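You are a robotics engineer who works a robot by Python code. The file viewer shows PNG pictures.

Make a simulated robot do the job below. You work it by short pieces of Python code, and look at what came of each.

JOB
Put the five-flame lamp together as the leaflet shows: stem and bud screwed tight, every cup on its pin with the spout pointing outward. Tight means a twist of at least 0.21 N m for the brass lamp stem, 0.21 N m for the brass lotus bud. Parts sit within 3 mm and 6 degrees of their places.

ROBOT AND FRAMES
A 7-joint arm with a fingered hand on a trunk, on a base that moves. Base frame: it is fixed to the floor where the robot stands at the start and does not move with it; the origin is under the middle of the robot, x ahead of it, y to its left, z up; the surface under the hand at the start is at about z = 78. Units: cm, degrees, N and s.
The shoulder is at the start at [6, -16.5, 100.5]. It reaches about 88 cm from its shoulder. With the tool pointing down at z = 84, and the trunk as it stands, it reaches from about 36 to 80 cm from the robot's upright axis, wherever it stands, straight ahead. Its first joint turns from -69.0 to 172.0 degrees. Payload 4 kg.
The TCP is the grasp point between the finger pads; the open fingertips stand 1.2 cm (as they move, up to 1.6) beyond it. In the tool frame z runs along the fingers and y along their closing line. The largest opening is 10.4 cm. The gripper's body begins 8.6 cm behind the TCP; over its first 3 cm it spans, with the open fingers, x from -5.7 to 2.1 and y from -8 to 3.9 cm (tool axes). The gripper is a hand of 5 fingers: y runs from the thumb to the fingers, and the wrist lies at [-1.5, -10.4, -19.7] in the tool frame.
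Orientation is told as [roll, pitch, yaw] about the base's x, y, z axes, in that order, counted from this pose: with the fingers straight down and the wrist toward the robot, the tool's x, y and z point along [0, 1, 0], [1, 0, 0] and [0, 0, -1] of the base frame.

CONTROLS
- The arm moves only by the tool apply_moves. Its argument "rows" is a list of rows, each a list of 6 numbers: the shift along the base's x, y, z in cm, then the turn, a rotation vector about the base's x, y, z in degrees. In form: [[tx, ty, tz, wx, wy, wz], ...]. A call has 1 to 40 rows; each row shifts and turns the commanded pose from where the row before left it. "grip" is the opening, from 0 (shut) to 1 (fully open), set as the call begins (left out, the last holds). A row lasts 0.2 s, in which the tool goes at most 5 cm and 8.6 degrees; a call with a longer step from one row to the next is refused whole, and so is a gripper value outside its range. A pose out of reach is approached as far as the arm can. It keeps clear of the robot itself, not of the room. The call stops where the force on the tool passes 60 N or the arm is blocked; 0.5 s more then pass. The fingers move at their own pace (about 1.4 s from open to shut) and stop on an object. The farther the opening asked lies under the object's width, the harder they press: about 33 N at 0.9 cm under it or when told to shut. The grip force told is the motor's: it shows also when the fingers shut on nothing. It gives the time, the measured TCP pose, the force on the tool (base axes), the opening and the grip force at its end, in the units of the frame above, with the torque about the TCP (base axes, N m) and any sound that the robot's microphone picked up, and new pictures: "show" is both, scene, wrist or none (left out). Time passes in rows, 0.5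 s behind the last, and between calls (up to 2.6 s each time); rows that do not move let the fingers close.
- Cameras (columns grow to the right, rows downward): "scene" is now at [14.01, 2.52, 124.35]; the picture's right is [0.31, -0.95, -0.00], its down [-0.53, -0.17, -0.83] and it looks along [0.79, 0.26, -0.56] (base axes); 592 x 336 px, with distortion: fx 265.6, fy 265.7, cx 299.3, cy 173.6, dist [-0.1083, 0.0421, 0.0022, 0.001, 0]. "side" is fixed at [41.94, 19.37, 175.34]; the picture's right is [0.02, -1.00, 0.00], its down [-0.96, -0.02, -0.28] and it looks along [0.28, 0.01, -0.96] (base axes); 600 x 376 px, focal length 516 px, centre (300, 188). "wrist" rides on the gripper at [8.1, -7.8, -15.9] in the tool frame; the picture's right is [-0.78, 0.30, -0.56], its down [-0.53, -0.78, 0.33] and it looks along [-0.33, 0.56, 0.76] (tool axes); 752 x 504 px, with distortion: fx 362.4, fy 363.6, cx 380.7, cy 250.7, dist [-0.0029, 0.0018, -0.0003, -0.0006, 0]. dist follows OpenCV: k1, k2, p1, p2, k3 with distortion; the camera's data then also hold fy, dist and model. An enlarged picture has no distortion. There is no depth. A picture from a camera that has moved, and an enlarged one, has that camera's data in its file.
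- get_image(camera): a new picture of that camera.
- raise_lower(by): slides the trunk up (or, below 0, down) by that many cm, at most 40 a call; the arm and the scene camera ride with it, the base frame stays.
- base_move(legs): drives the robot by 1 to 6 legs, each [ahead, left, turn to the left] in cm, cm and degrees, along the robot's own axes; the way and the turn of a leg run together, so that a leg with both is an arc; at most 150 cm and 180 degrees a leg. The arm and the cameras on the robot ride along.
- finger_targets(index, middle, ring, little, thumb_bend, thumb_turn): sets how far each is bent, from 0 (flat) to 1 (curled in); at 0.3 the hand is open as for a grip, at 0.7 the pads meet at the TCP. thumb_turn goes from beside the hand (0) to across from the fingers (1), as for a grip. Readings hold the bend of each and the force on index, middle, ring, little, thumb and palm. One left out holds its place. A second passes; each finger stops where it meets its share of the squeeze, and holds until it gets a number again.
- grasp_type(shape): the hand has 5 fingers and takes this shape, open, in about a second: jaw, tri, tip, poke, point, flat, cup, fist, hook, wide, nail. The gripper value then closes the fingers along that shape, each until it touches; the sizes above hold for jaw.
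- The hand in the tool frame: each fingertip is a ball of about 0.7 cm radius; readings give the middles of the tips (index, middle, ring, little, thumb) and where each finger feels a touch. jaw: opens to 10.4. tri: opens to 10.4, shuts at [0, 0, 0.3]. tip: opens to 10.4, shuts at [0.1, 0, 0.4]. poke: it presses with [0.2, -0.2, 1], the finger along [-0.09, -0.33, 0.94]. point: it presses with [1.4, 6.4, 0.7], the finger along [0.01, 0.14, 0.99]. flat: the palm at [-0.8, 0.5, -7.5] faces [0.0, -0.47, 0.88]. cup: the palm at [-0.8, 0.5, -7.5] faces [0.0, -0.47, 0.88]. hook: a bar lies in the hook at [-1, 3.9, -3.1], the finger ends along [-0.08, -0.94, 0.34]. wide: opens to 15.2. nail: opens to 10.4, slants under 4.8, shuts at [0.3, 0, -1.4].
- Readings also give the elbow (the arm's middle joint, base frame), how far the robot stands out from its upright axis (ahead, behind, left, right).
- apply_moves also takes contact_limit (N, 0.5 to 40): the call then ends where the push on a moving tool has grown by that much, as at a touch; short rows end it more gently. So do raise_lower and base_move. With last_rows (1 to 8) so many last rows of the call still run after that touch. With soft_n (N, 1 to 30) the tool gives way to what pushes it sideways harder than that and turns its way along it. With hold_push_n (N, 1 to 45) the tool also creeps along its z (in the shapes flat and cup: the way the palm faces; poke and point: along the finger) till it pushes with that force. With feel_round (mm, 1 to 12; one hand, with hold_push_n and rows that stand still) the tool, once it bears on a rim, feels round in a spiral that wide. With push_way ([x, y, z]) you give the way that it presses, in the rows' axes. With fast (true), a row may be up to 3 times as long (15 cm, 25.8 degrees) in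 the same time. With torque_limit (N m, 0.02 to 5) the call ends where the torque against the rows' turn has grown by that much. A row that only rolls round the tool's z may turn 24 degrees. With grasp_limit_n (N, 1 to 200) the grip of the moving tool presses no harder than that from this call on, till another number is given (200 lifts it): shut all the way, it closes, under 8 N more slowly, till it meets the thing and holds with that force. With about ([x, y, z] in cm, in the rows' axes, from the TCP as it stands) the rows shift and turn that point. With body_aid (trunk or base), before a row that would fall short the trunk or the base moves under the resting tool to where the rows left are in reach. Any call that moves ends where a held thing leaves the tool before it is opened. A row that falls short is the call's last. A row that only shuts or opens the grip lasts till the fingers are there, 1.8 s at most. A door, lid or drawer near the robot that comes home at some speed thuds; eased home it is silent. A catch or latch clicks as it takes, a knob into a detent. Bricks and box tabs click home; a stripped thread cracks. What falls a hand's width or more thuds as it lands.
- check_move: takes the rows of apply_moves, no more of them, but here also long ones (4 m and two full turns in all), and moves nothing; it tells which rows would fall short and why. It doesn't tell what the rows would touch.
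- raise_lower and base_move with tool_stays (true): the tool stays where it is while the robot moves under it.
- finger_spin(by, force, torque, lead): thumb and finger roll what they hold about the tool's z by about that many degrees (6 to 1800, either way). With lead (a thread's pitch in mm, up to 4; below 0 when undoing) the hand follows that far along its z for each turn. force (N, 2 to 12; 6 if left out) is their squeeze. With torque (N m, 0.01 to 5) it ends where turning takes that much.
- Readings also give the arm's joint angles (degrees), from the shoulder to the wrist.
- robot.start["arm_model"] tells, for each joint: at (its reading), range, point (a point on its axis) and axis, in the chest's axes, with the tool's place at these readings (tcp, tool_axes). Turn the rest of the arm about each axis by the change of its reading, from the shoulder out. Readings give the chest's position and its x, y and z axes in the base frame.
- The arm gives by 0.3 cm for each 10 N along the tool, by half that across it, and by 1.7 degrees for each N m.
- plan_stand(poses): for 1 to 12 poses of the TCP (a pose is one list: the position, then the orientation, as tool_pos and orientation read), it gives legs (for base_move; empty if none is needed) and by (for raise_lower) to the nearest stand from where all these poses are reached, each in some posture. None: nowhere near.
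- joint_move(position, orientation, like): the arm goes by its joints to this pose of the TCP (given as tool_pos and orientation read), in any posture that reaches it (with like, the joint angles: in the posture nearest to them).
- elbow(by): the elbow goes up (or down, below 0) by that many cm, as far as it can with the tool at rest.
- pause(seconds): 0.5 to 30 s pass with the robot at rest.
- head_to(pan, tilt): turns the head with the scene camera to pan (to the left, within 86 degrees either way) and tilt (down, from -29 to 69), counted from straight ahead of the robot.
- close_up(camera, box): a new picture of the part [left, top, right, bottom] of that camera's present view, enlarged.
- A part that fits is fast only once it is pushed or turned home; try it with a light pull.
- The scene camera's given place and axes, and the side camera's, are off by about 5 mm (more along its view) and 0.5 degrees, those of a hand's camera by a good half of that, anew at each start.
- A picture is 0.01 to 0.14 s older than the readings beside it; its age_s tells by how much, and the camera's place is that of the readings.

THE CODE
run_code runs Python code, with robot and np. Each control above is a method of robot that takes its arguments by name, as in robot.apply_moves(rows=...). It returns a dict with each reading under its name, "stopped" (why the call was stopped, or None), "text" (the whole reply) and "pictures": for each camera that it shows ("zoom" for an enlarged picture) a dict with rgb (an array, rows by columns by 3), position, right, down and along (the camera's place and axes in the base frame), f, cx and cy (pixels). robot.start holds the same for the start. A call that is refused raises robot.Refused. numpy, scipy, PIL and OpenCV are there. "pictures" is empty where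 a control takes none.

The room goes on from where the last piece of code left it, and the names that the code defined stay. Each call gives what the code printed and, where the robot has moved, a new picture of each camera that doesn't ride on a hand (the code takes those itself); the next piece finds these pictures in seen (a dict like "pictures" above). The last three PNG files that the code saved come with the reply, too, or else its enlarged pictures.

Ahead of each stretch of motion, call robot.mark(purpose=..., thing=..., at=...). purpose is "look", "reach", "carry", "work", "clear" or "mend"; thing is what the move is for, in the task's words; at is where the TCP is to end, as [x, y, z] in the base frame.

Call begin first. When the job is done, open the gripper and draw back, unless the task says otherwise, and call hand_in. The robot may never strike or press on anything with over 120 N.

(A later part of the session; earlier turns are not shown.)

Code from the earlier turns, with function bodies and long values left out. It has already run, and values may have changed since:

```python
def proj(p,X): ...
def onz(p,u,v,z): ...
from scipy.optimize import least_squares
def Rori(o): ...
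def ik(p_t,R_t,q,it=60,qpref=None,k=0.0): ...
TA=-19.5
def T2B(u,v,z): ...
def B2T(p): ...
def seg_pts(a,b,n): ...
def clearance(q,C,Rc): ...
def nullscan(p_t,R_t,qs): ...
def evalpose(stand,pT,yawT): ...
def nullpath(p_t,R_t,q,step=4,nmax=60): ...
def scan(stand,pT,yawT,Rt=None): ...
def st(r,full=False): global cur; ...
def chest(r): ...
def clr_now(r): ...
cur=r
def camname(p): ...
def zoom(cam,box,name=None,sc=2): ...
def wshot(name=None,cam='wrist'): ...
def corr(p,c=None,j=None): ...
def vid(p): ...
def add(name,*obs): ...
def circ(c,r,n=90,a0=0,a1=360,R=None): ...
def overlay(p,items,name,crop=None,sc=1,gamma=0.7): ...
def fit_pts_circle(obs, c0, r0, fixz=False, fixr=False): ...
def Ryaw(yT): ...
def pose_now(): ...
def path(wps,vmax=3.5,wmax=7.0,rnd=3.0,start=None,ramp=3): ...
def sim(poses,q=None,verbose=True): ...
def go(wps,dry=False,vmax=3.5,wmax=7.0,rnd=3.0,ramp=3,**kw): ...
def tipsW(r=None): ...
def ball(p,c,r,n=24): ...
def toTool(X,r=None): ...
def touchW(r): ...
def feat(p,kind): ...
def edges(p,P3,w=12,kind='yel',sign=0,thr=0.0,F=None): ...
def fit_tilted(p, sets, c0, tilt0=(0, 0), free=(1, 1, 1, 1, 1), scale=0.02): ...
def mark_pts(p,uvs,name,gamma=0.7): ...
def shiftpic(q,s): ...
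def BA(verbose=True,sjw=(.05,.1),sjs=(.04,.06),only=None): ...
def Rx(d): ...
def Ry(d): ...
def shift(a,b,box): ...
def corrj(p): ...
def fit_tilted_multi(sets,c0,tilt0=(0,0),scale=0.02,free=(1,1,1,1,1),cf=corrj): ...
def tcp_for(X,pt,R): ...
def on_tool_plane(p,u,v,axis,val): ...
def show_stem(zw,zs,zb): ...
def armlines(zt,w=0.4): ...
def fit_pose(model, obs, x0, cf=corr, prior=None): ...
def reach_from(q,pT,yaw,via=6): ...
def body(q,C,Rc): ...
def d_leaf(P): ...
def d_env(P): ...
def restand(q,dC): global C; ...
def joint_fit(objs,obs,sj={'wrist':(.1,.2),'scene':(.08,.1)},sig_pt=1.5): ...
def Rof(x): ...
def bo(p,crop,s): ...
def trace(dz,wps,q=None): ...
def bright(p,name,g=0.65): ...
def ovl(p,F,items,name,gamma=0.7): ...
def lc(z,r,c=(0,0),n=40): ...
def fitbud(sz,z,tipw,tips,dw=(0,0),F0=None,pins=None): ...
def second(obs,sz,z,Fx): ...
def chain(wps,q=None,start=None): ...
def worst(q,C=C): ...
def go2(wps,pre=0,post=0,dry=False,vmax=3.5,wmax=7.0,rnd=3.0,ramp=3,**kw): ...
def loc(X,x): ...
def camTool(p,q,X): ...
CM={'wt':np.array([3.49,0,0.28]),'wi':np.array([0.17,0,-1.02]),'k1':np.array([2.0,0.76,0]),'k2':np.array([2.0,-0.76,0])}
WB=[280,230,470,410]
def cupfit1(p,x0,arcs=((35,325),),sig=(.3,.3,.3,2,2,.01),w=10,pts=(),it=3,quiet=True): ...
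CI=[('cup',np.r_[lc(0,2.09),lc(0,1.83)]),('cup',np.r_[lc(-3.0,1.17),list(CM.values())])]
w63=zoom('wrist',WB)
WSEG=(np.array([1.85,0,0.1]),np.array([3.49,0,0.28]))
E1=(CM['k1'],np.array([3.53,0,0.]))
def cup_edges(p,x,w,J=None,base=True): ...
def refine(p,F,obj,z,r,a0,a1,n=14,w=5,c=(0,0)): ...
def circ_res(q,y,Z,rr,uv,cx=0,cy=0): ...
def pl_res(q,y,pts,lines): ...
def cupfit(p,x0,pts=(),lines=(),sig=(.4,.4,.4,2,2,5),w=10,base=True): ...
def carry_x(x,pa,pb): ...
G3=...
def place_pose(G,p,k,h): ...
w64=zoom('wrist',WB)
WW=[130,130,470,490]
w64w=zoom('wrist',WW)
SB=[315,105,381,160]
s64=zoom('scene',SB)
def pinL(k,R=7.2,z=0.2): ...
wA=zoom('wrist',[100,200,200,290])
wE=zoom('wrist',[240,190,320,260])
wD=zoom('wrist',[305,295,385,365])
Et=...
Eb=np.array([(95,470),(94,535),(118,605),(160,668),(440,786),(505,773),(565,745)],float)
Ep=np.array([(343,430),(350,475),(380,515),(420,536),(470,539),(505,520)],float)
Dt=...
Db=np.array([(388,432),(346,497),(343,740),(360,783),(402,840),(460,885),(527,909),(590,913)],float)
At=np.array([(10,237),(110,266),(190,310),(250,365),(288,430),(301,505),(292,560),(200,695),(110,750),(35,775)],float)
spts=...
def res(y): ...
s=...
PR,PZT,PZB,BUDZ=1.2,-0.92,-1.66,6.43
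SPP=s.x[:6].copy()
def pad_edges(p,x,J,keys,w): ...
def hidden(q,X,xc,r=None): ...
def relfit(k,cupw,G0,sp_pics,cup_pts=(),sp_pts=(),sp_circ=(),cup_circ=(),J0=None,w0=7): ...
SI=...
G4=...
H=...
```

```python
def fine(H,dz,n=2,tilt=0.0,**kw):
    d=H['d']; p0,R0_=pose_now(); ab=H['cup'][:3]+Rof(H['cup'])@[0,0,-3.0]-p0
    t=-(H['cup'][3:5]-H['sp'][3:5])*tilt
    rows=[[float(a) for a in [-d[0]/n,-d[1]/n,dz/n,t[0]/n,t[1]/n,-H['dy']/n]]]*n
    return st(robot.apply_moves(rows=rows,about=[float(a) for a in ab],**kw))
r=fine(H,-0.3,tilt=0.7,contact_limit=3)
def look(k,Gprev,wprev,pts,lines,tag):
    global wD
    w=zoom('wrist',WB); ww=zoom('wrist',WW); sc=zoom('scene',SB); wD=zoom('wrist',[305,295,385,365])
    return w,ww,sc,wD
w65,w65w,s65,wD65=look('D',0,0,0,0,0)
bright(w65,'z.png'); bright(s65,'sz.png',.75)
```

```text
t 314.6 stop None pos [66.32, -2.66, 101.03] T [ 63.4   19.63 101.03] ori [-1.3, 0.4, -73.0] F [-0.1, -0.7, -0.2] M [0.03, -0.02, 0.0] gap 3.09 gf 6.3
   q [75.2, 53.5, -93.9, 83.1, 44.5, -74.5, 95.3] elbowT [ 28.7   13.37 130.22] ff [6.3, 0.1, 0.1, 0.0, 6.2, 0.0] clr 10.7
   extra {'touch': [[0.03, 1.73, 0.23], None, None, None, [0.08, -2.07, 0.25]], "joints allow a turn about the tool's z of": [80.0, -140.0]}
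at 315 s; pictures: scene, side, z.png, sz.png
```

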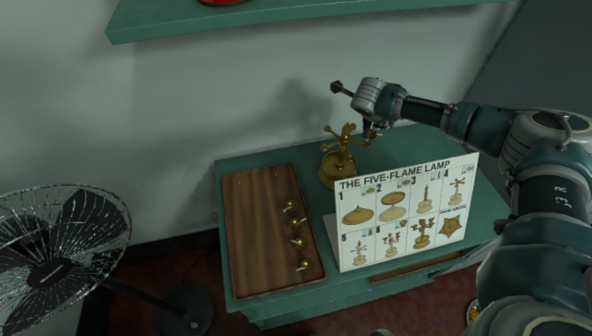

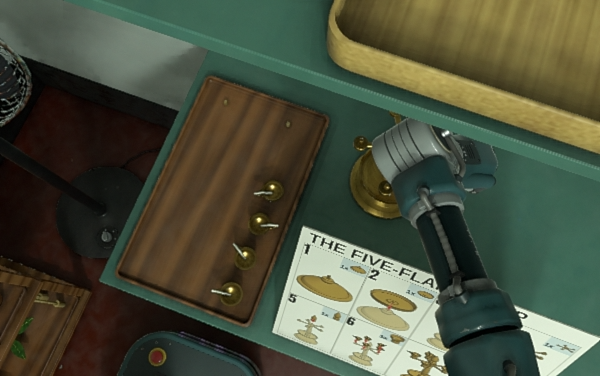

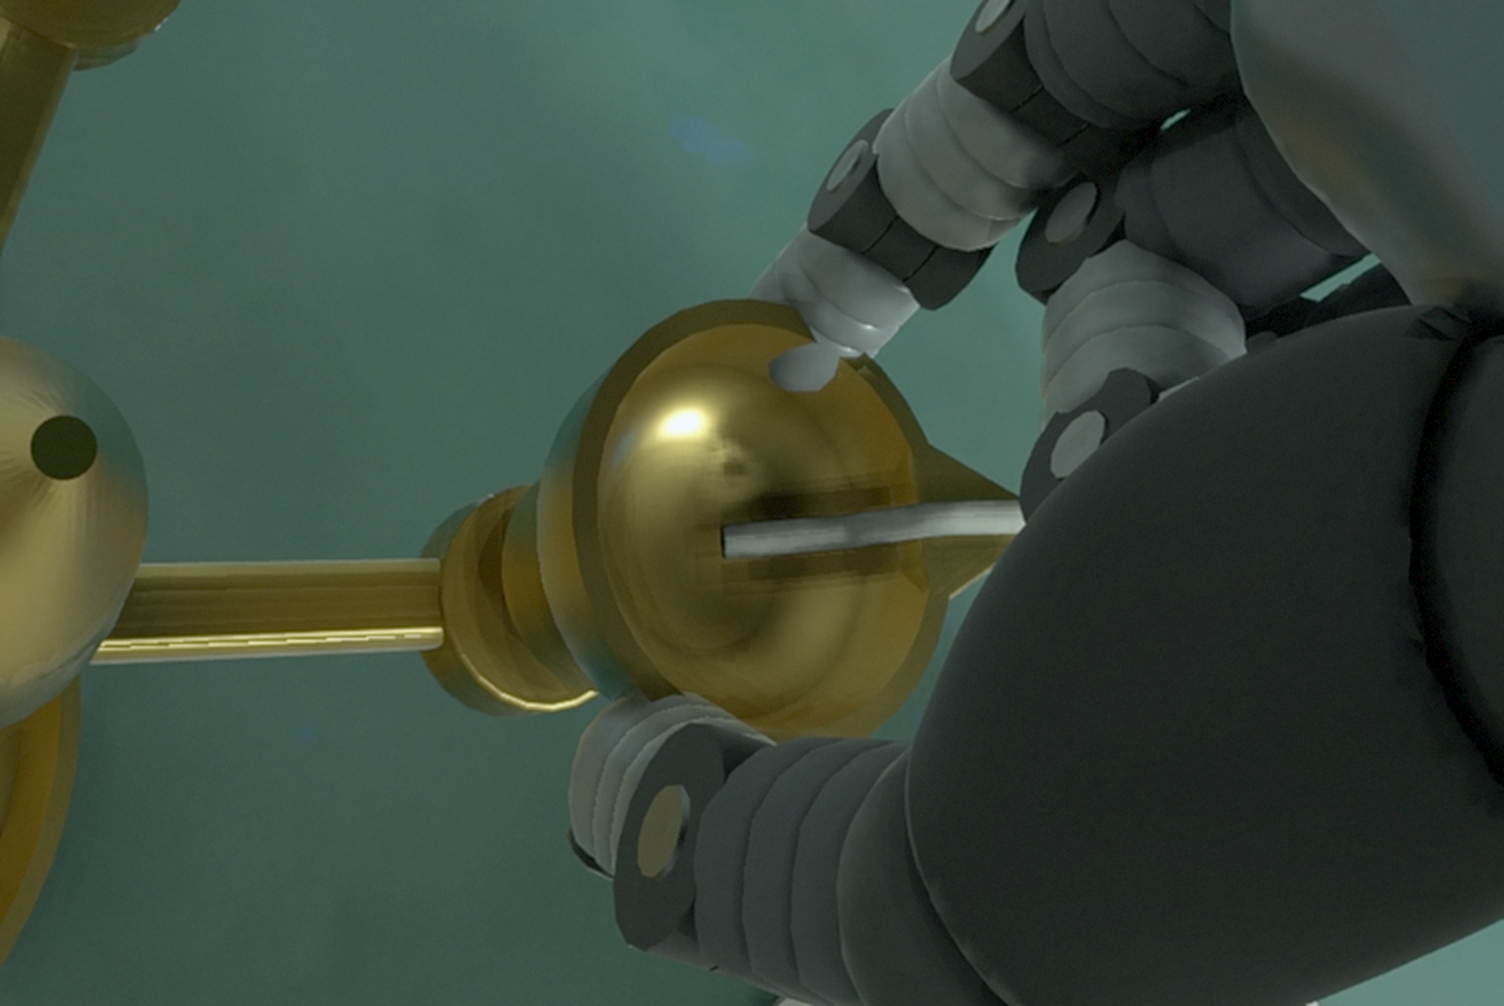

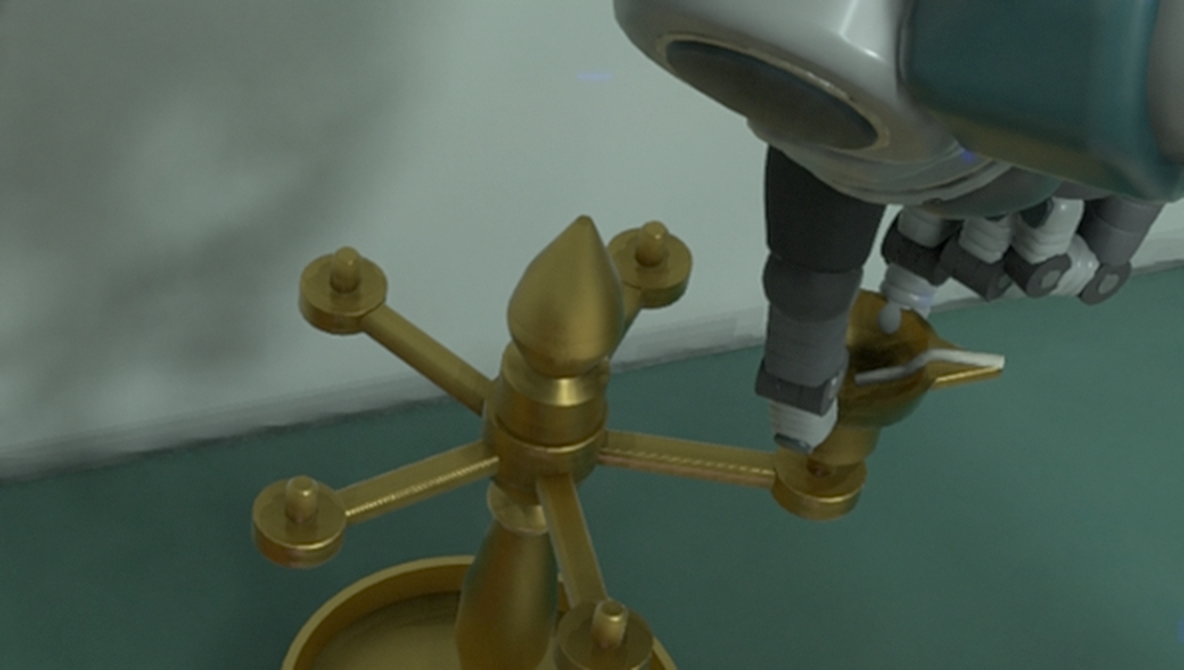

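```python
G5=cupfit(w65,carry_x(G4['cup'],w64,w65),pts=[(CM['wi'],725,542),(CM['k1'],930,445),(CM['k2'],950,598)],lines=[(WSEG,1000,517),(E1,1010,492)])
H=relfit('D',w65,G5,[(w65w,'ABCE'),(wD65,'D'),(w65,'D'),(s65,'ABCDE')],cup_pts=[(s65,CM['wt'],1004,361),(s65,CM['wi'],856,379)],
  sp_pts=[(w65,[0,0,BUDZ],63,447),(s65,pinL('A'),347,254),(s65,pinL('B'),301,484),(s65,pinL('C'),611,608),(s65,pinL('E'),656,229),(s65,[0,0,BUDZ],584,220)],J0=H['J'],w0=9)
ovl(w65w,H,CI+SI,'z2.png'); ovl(wD65,H,CI+SI,'z.png')
```

```text
cup [  66.39   -2.08  101.55   -4.48   -2.19 -132.05] n 49 inl 44 base 9 | tool rim [ 0.22 -0.54 -0.52] bottom [ 0.33 -0.26  2.46] o -59.0 ptres [-4.5  0.3  0.9 -2.4 -0.2  4.1  0.3 -4.9]
res [(49, 0.8), (8, 1.4), (2, 2.9), (2, 0.7), (2, 15.1), (2, 0.4), (2, 1.3), (2, 0.1), (2, 1.3), (2, 1.3), (39, 1.8), (9, 0.4), (8, 0.8), (108, 0.4), (24, 0.3)]
sp [71.25  2.68 97.64  0.    0.05  9.34] cup [  66.12   -2.42  101.     -4.59   -2.36 -132.4 ]
bottom - pin top [ 0.06 -0.22  0.17] +- [0.02 0.02 0.03] tilt [-4.59 -2.4 ] yaw err 2.3
at 315 s; pictures: z2.png, z.png
```

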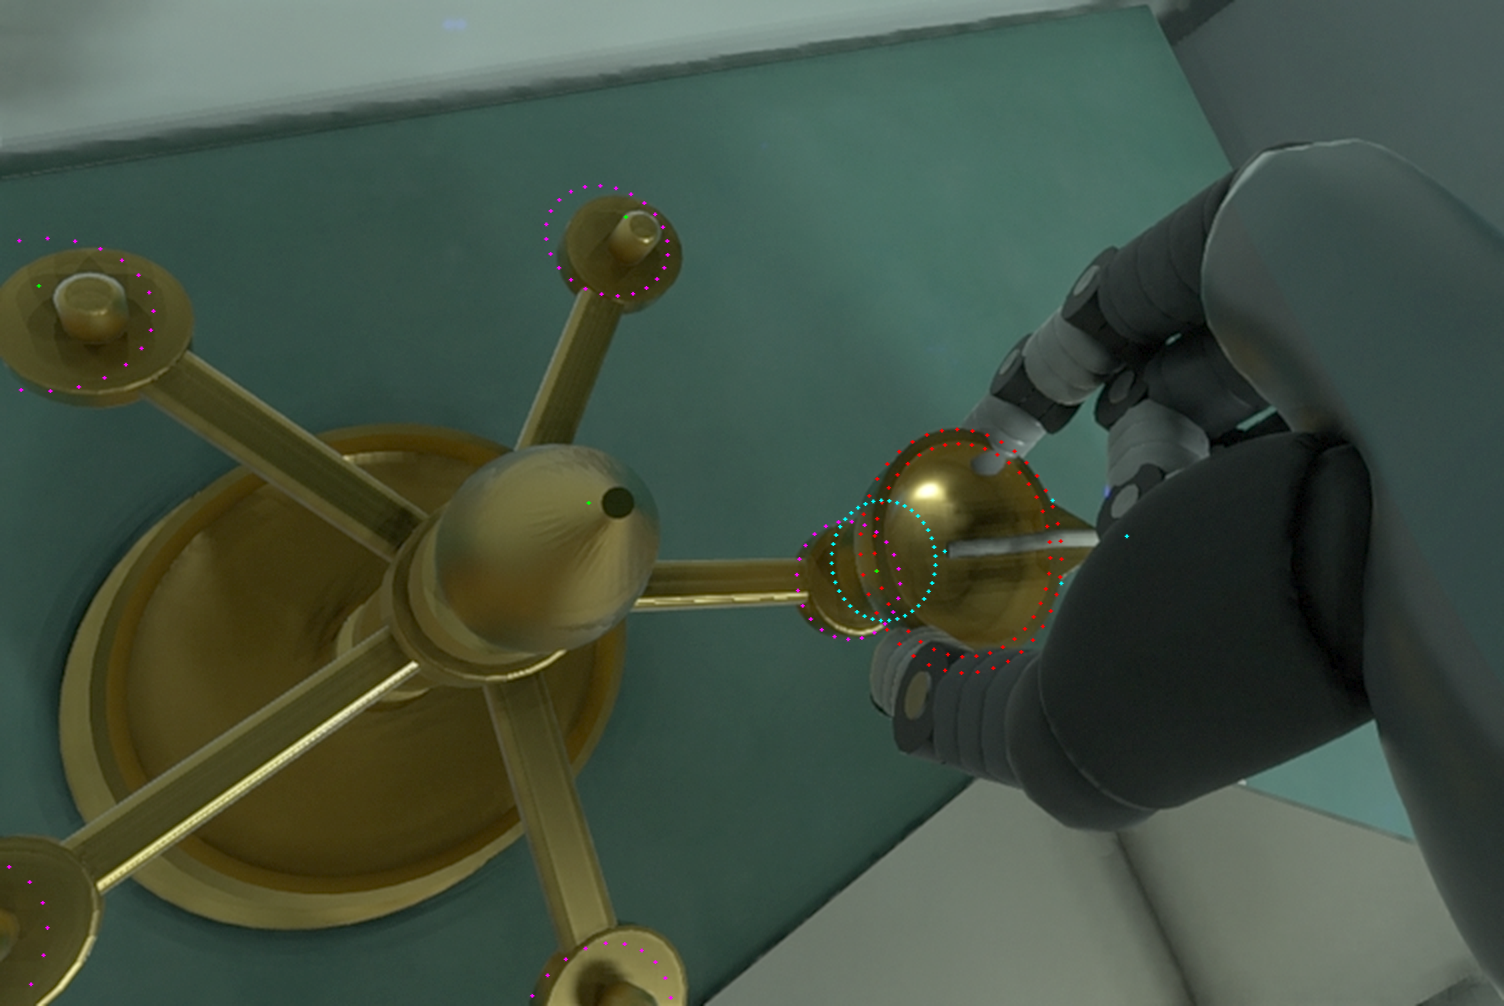

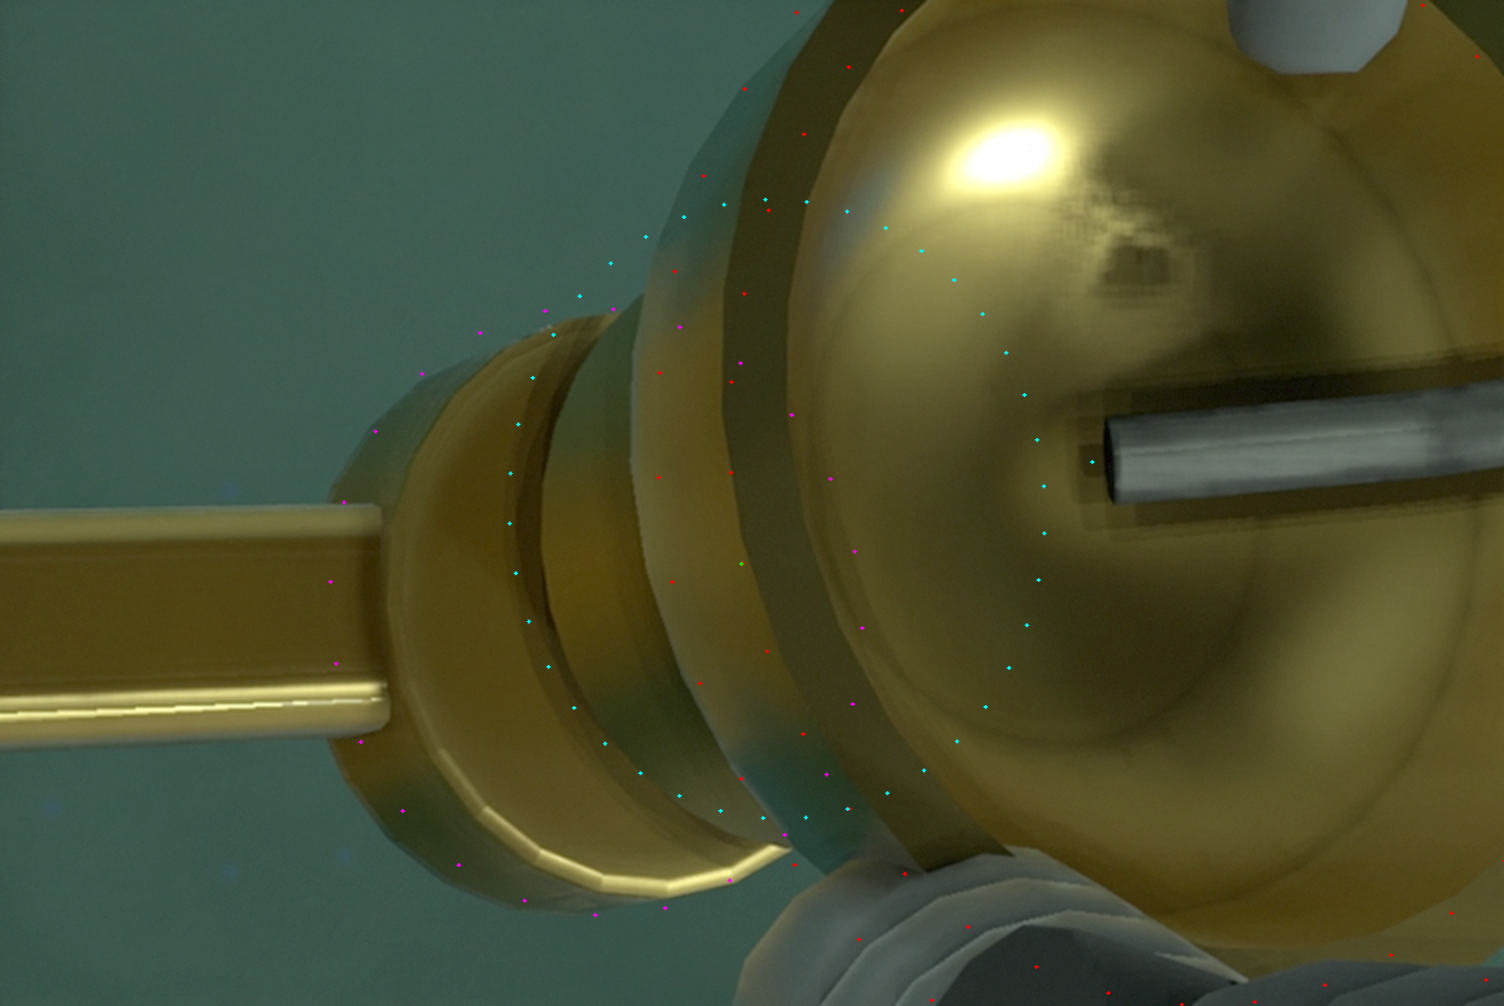

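```python
def camM(p): q=corr(p); return np.array([q['right'],q['down'],q['along']]).T,q['position']
def carry_x(x,pa,pb):
    (Ma,oa),(Mb,ob)=camM(pa),camM(pb); M=Mb@Ma.T; R=M@Rof(x); n=R[:,2]; t=np.degrees(np.cross([0,0,1],n))
    y=np.r_[ob+M@(x[:3]-oa),t[0],t[1],0]; R2=Rof(y).T@R; y[5]=np.degrees(np.arctan2(R2[1,0],R2[0,0])); return y
for p in (w64,w65,w65w,wD65): print((np.array(p['position'])-p['_tp'])@Rori(p['_to']), np.round(np.array(p['along'])@Rori(p['_to']),3))
G5=cupfit(w65,carry_x(G4['cup'],w64,w65),pts=[(CM['wi'],725,542),(CM['k1'],930,445),(CM['k2'],950,598)],lines=[(WSEG,1000,517),(E1,1010,492)],w=6)
H=relfit('D',w65,G5,[(w65w,'ABCE'),(wD65,'D'),(w65,'D'),(s65,'ABCDE')],cup_pts=[(s65,CM['wt'],1004,361),(s65,CM['wi'],856,379)],
  sp_pts=[(w65,[0,0,BUDZ],63,447),(w65w,pinL('A'),88,295),(w65w,pinL('E'),642,228),(s65,pinL('A'),347,254),(s65,pinL('B'),301,484),(s65,pinL('C'),611,608),(s65,pinL('E'),656,229),(s65,[0,0,BUDZ],584,220)],w0=7)
ovl(w65w,H,CI+SI,'z2.png'); ovl(wD65,H,CI+SI,'z.png')
```

```text
[  8.08  -7.96 -15.87] [-0.33  0.56  0.76]
[  7.93  -7.77 -15.83] [-0.33  0.56  0.76]
[  7.93  -7.77 -15.83] [-0.33  0.56  0.76]
[  7.93  -7.77 -15.83] [-0.33  0.56  0.76]
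cup [  66.21   -2.52  101.12    0.49   -0.14 -134.64] n 70 inl 69 base 13 | tool rim [-0.07 -0.17 -0.09] bottom [ 0.01 -0.17  2.91] o -61.6 ptres [ 0.3 -0.9  1.  -1.2  1.   1.7  0.4 -0.8]
res [(70, 0.5), (8, 0.9), (2, 0.6), (2, 1.1), (2, 5.8), (2, 0.8), (2, 0.6), (2, 0.4), (2, 1.3), (2, 0.1), (2, 1.4), (2, 1.5), (65, 0.6), (9, 0.4), (10, 0.5), (107, 0.4), (24, 0.2)]
sp [71.25  2.68 97.63 -0.01  0.11  9.32] cup [  66.17   -2.52  101.      0.72   -0.67 -134.43]
bottom - pin top [ 0.02 -0.05  0.17] +- [0.01 0.01 0.02] tilt [ 0.73 -0.78] yaw err 0.3
at 315 s; pictures: z2.png, z.png
```

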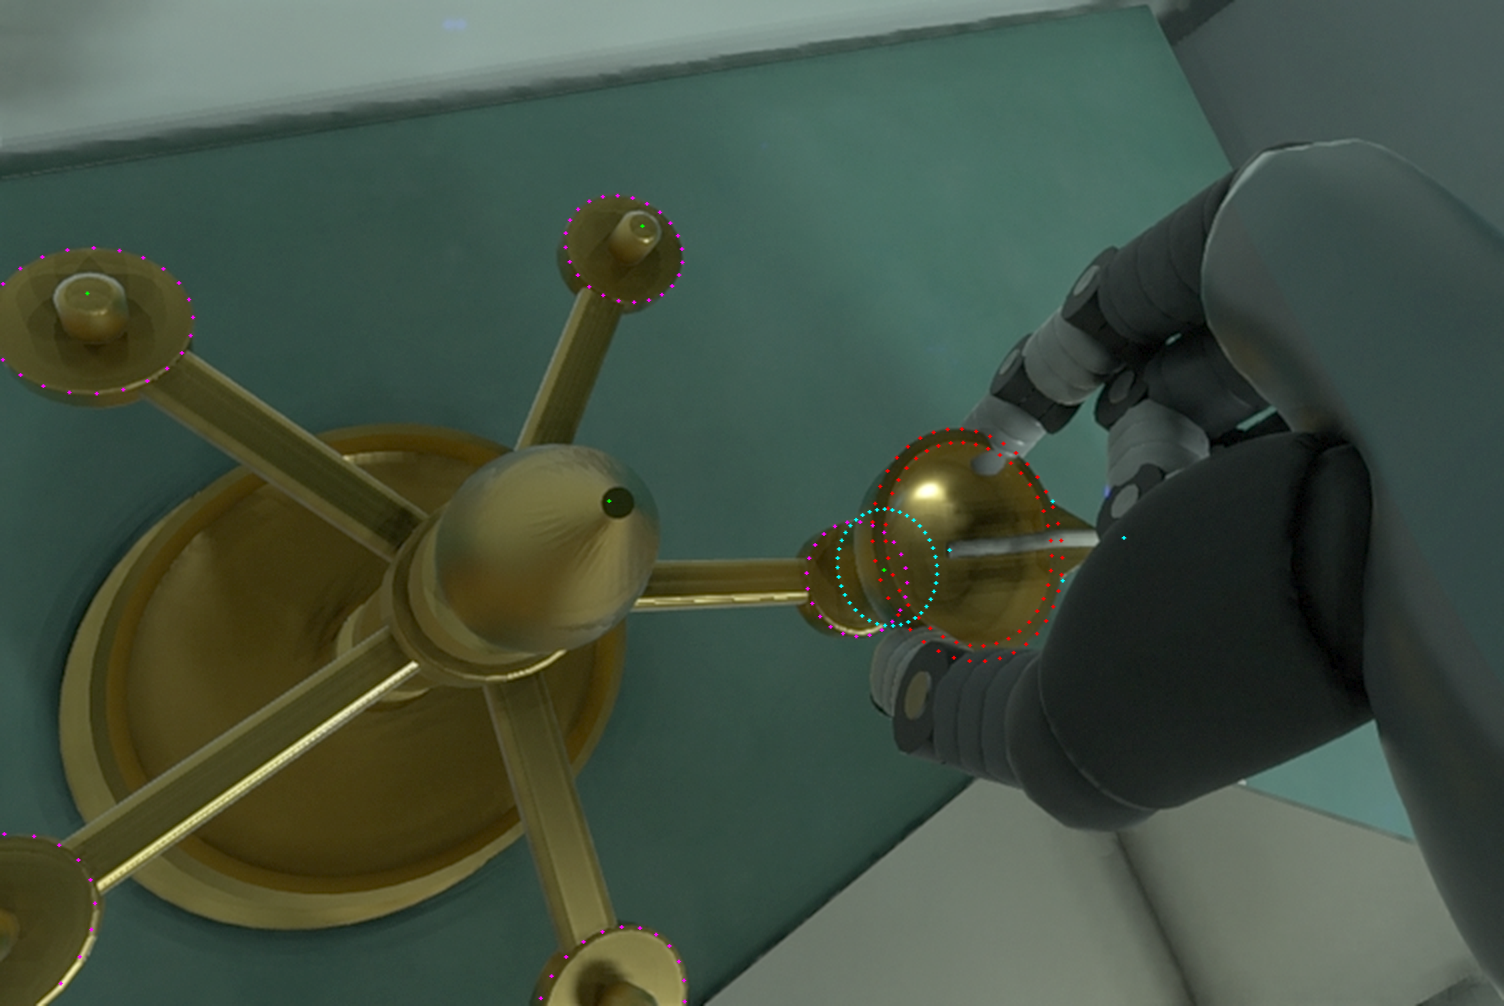

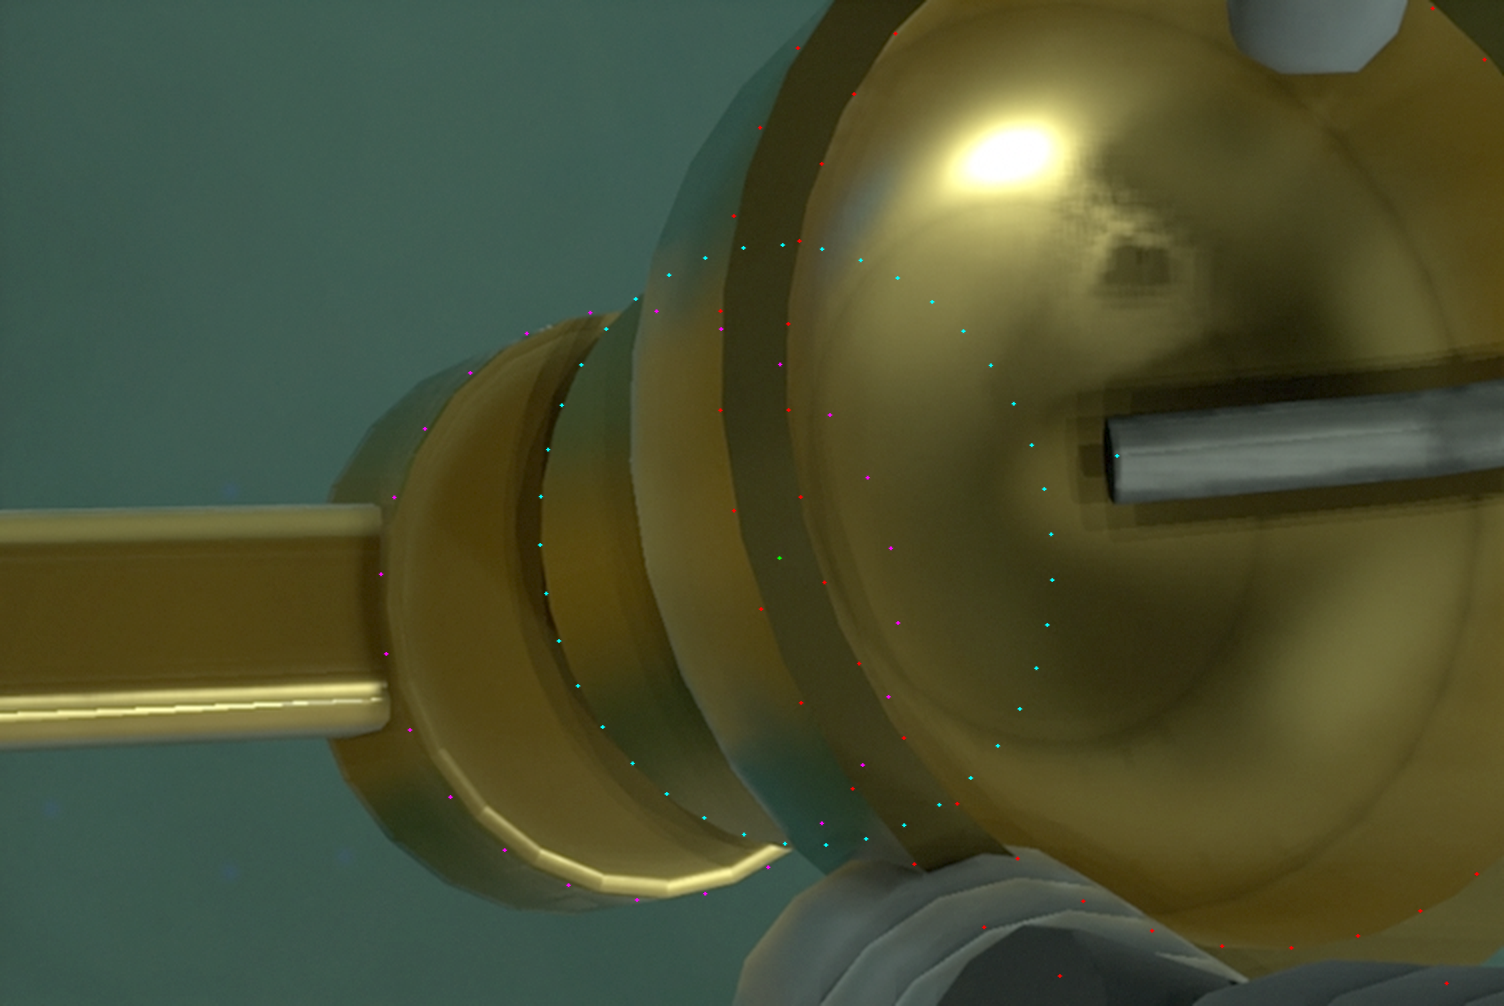

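```python
rows=[[-0.02,0.05,-0.1,0,0,0]]+[[0,0,-0.15,0,0,0]]*2+[[0,0,-0.25,0,0,0]]*3+[[0,0,-0.12,0,0,0]]*3
r=st(robot.apply_moves(rows=rows,contact_limit=2.5))
w66,w66w,s66,wD66=look('D',0,0,0,0,0)
bright(w66,'z.png'); bright(s66,'sz.png',.75); bright(w66w,'z2.png')
```

```text
t 316.6 stop None pos [66.12, -2.6, 99.61] T [63.2  19.62 99.61] ori [-1.2, 0.3, -73.0] F [-0.5, -0.3, 1.1] M [-0.01, -0.02, 0.01] gap 3.1 gf 6.5
   q [73.7, 52.8, -94.0, 82.0, 43.6, -73.3, 96.1] elbowT [ 28.95  13.63 130.05] ff [6.3, 0.0, 0.0, 0.1, 6.2, 0.1] clr 10.2
   extra {'touch': [[0.03, 1.7, 0.32], None, None, None, [0.04, -2.0, 0.15]], "joints allow a turn about the tool's z of": [80.0, -60.0]}
at 317 s; pictures: scene, side, z.png, sz.png, z2.png
```

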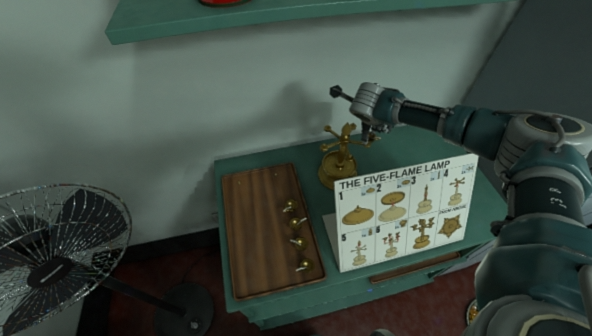

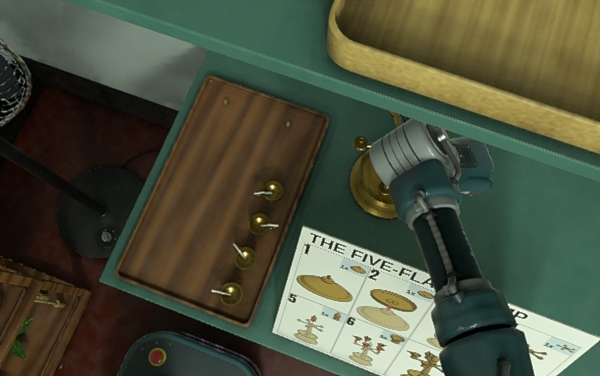

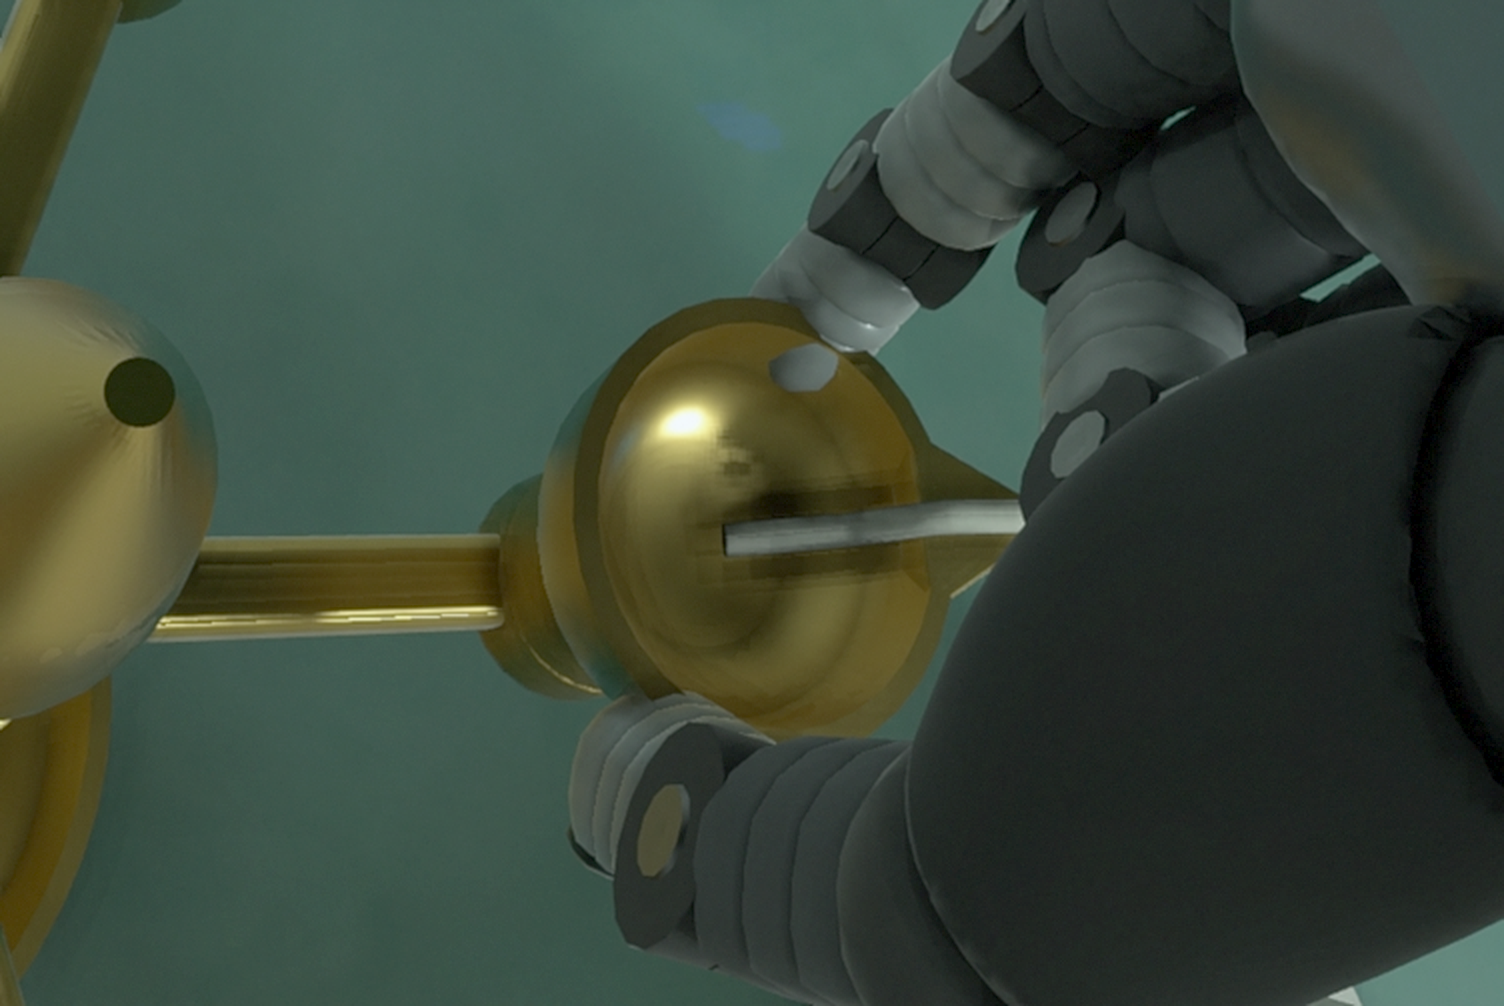

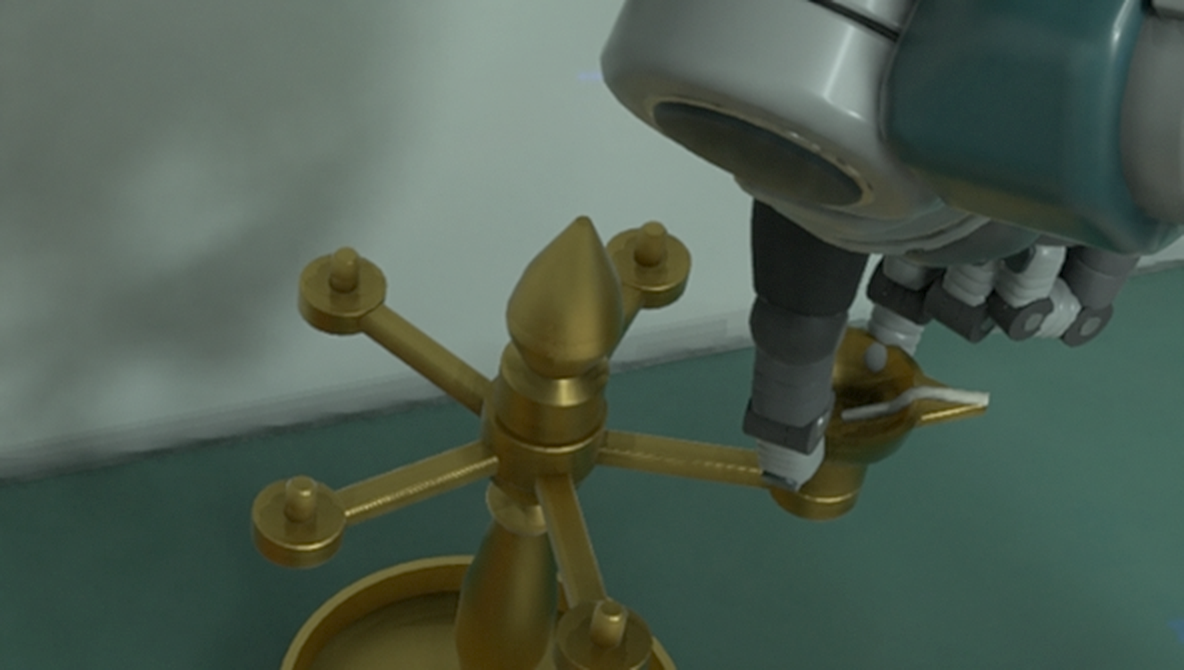

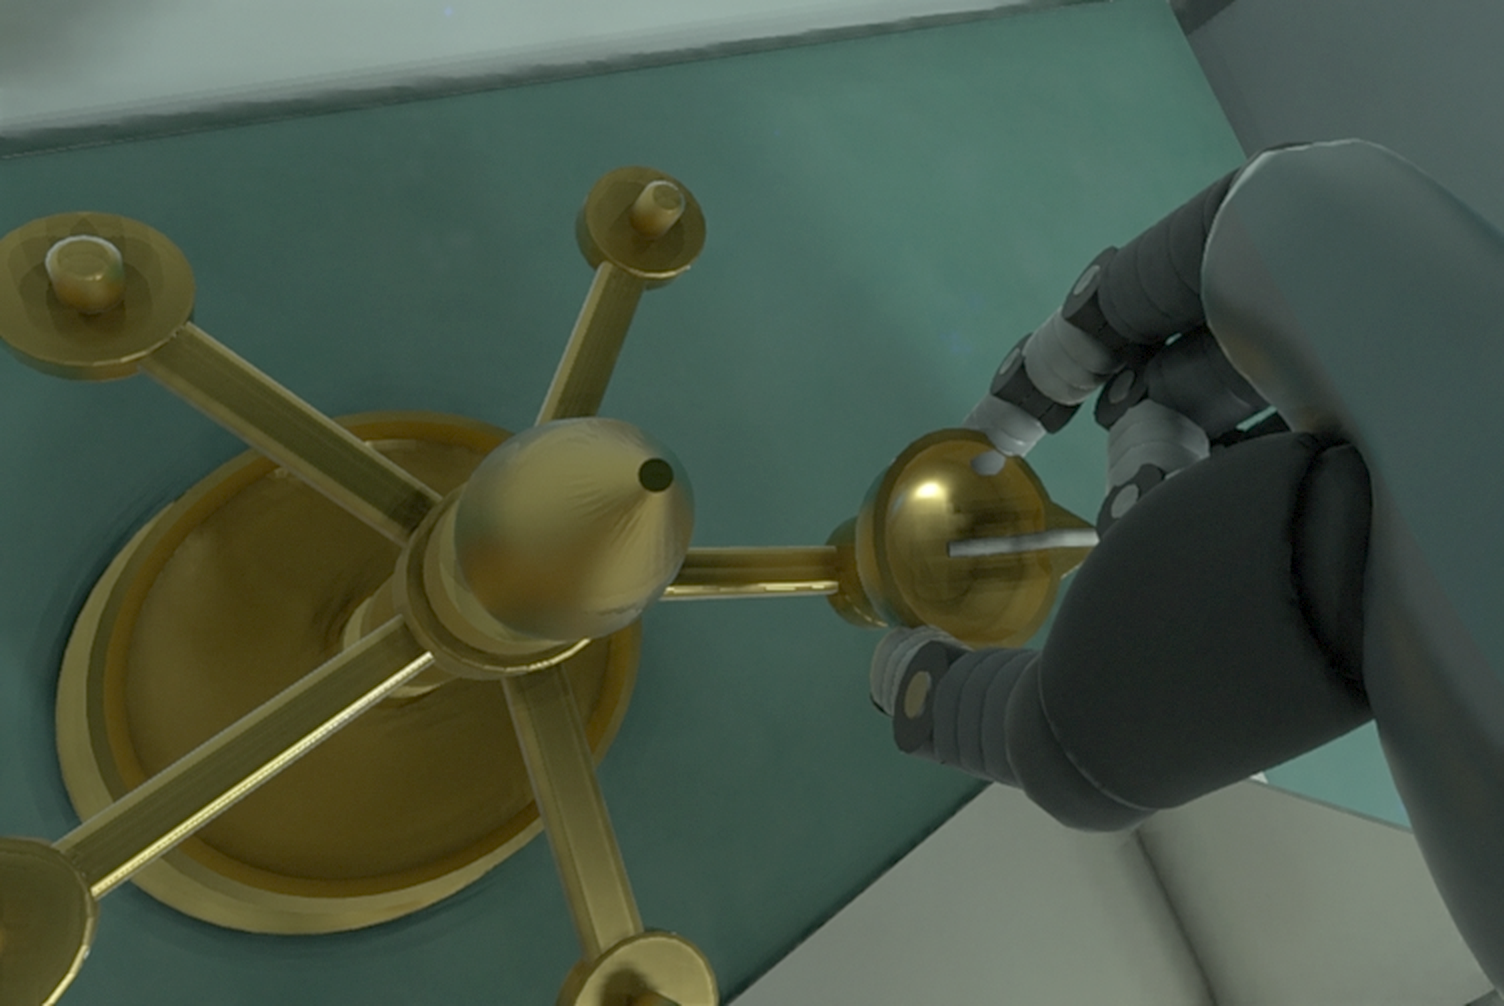

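```python
robot.mark(purpose="clear",thing="cup",at=[66.1,-2.6,107.5])
r=st(robot.apply_moves(rows=[[0.]*6]*2,grip=0.53))
w67,w67w,s67,wD67=look('D',0,0,0,0,0)
bright(w67,'z.png'); bright(s67,'sz.png',.75)
```

```text
t 318.3 stop None pos [66.19, -2.53, 99.54] T [63.24 19.71 99.54] ori [-1.2, 0.4, -73.0] F [0.5, 0.2, -0.1] M [-0.02, 0.0, -0.02] gap 5.57 gf 0.2
   q [73.7, 52.8, -94.0, 82.0, 43.6, -73.2, 96.1] elbowT [ 28.95  13.63 130.05] ff [0.0, 0.0, 0.0, 0.0, 0.0, 0.0] clr 10.2
   extra {'mean force': [0.23, -0.14, 0.16], "joints allow a turn about the tool's z of": [80.0, -60.0]}
at 318 s; pictures: scene, side, z.png, sz.png
```

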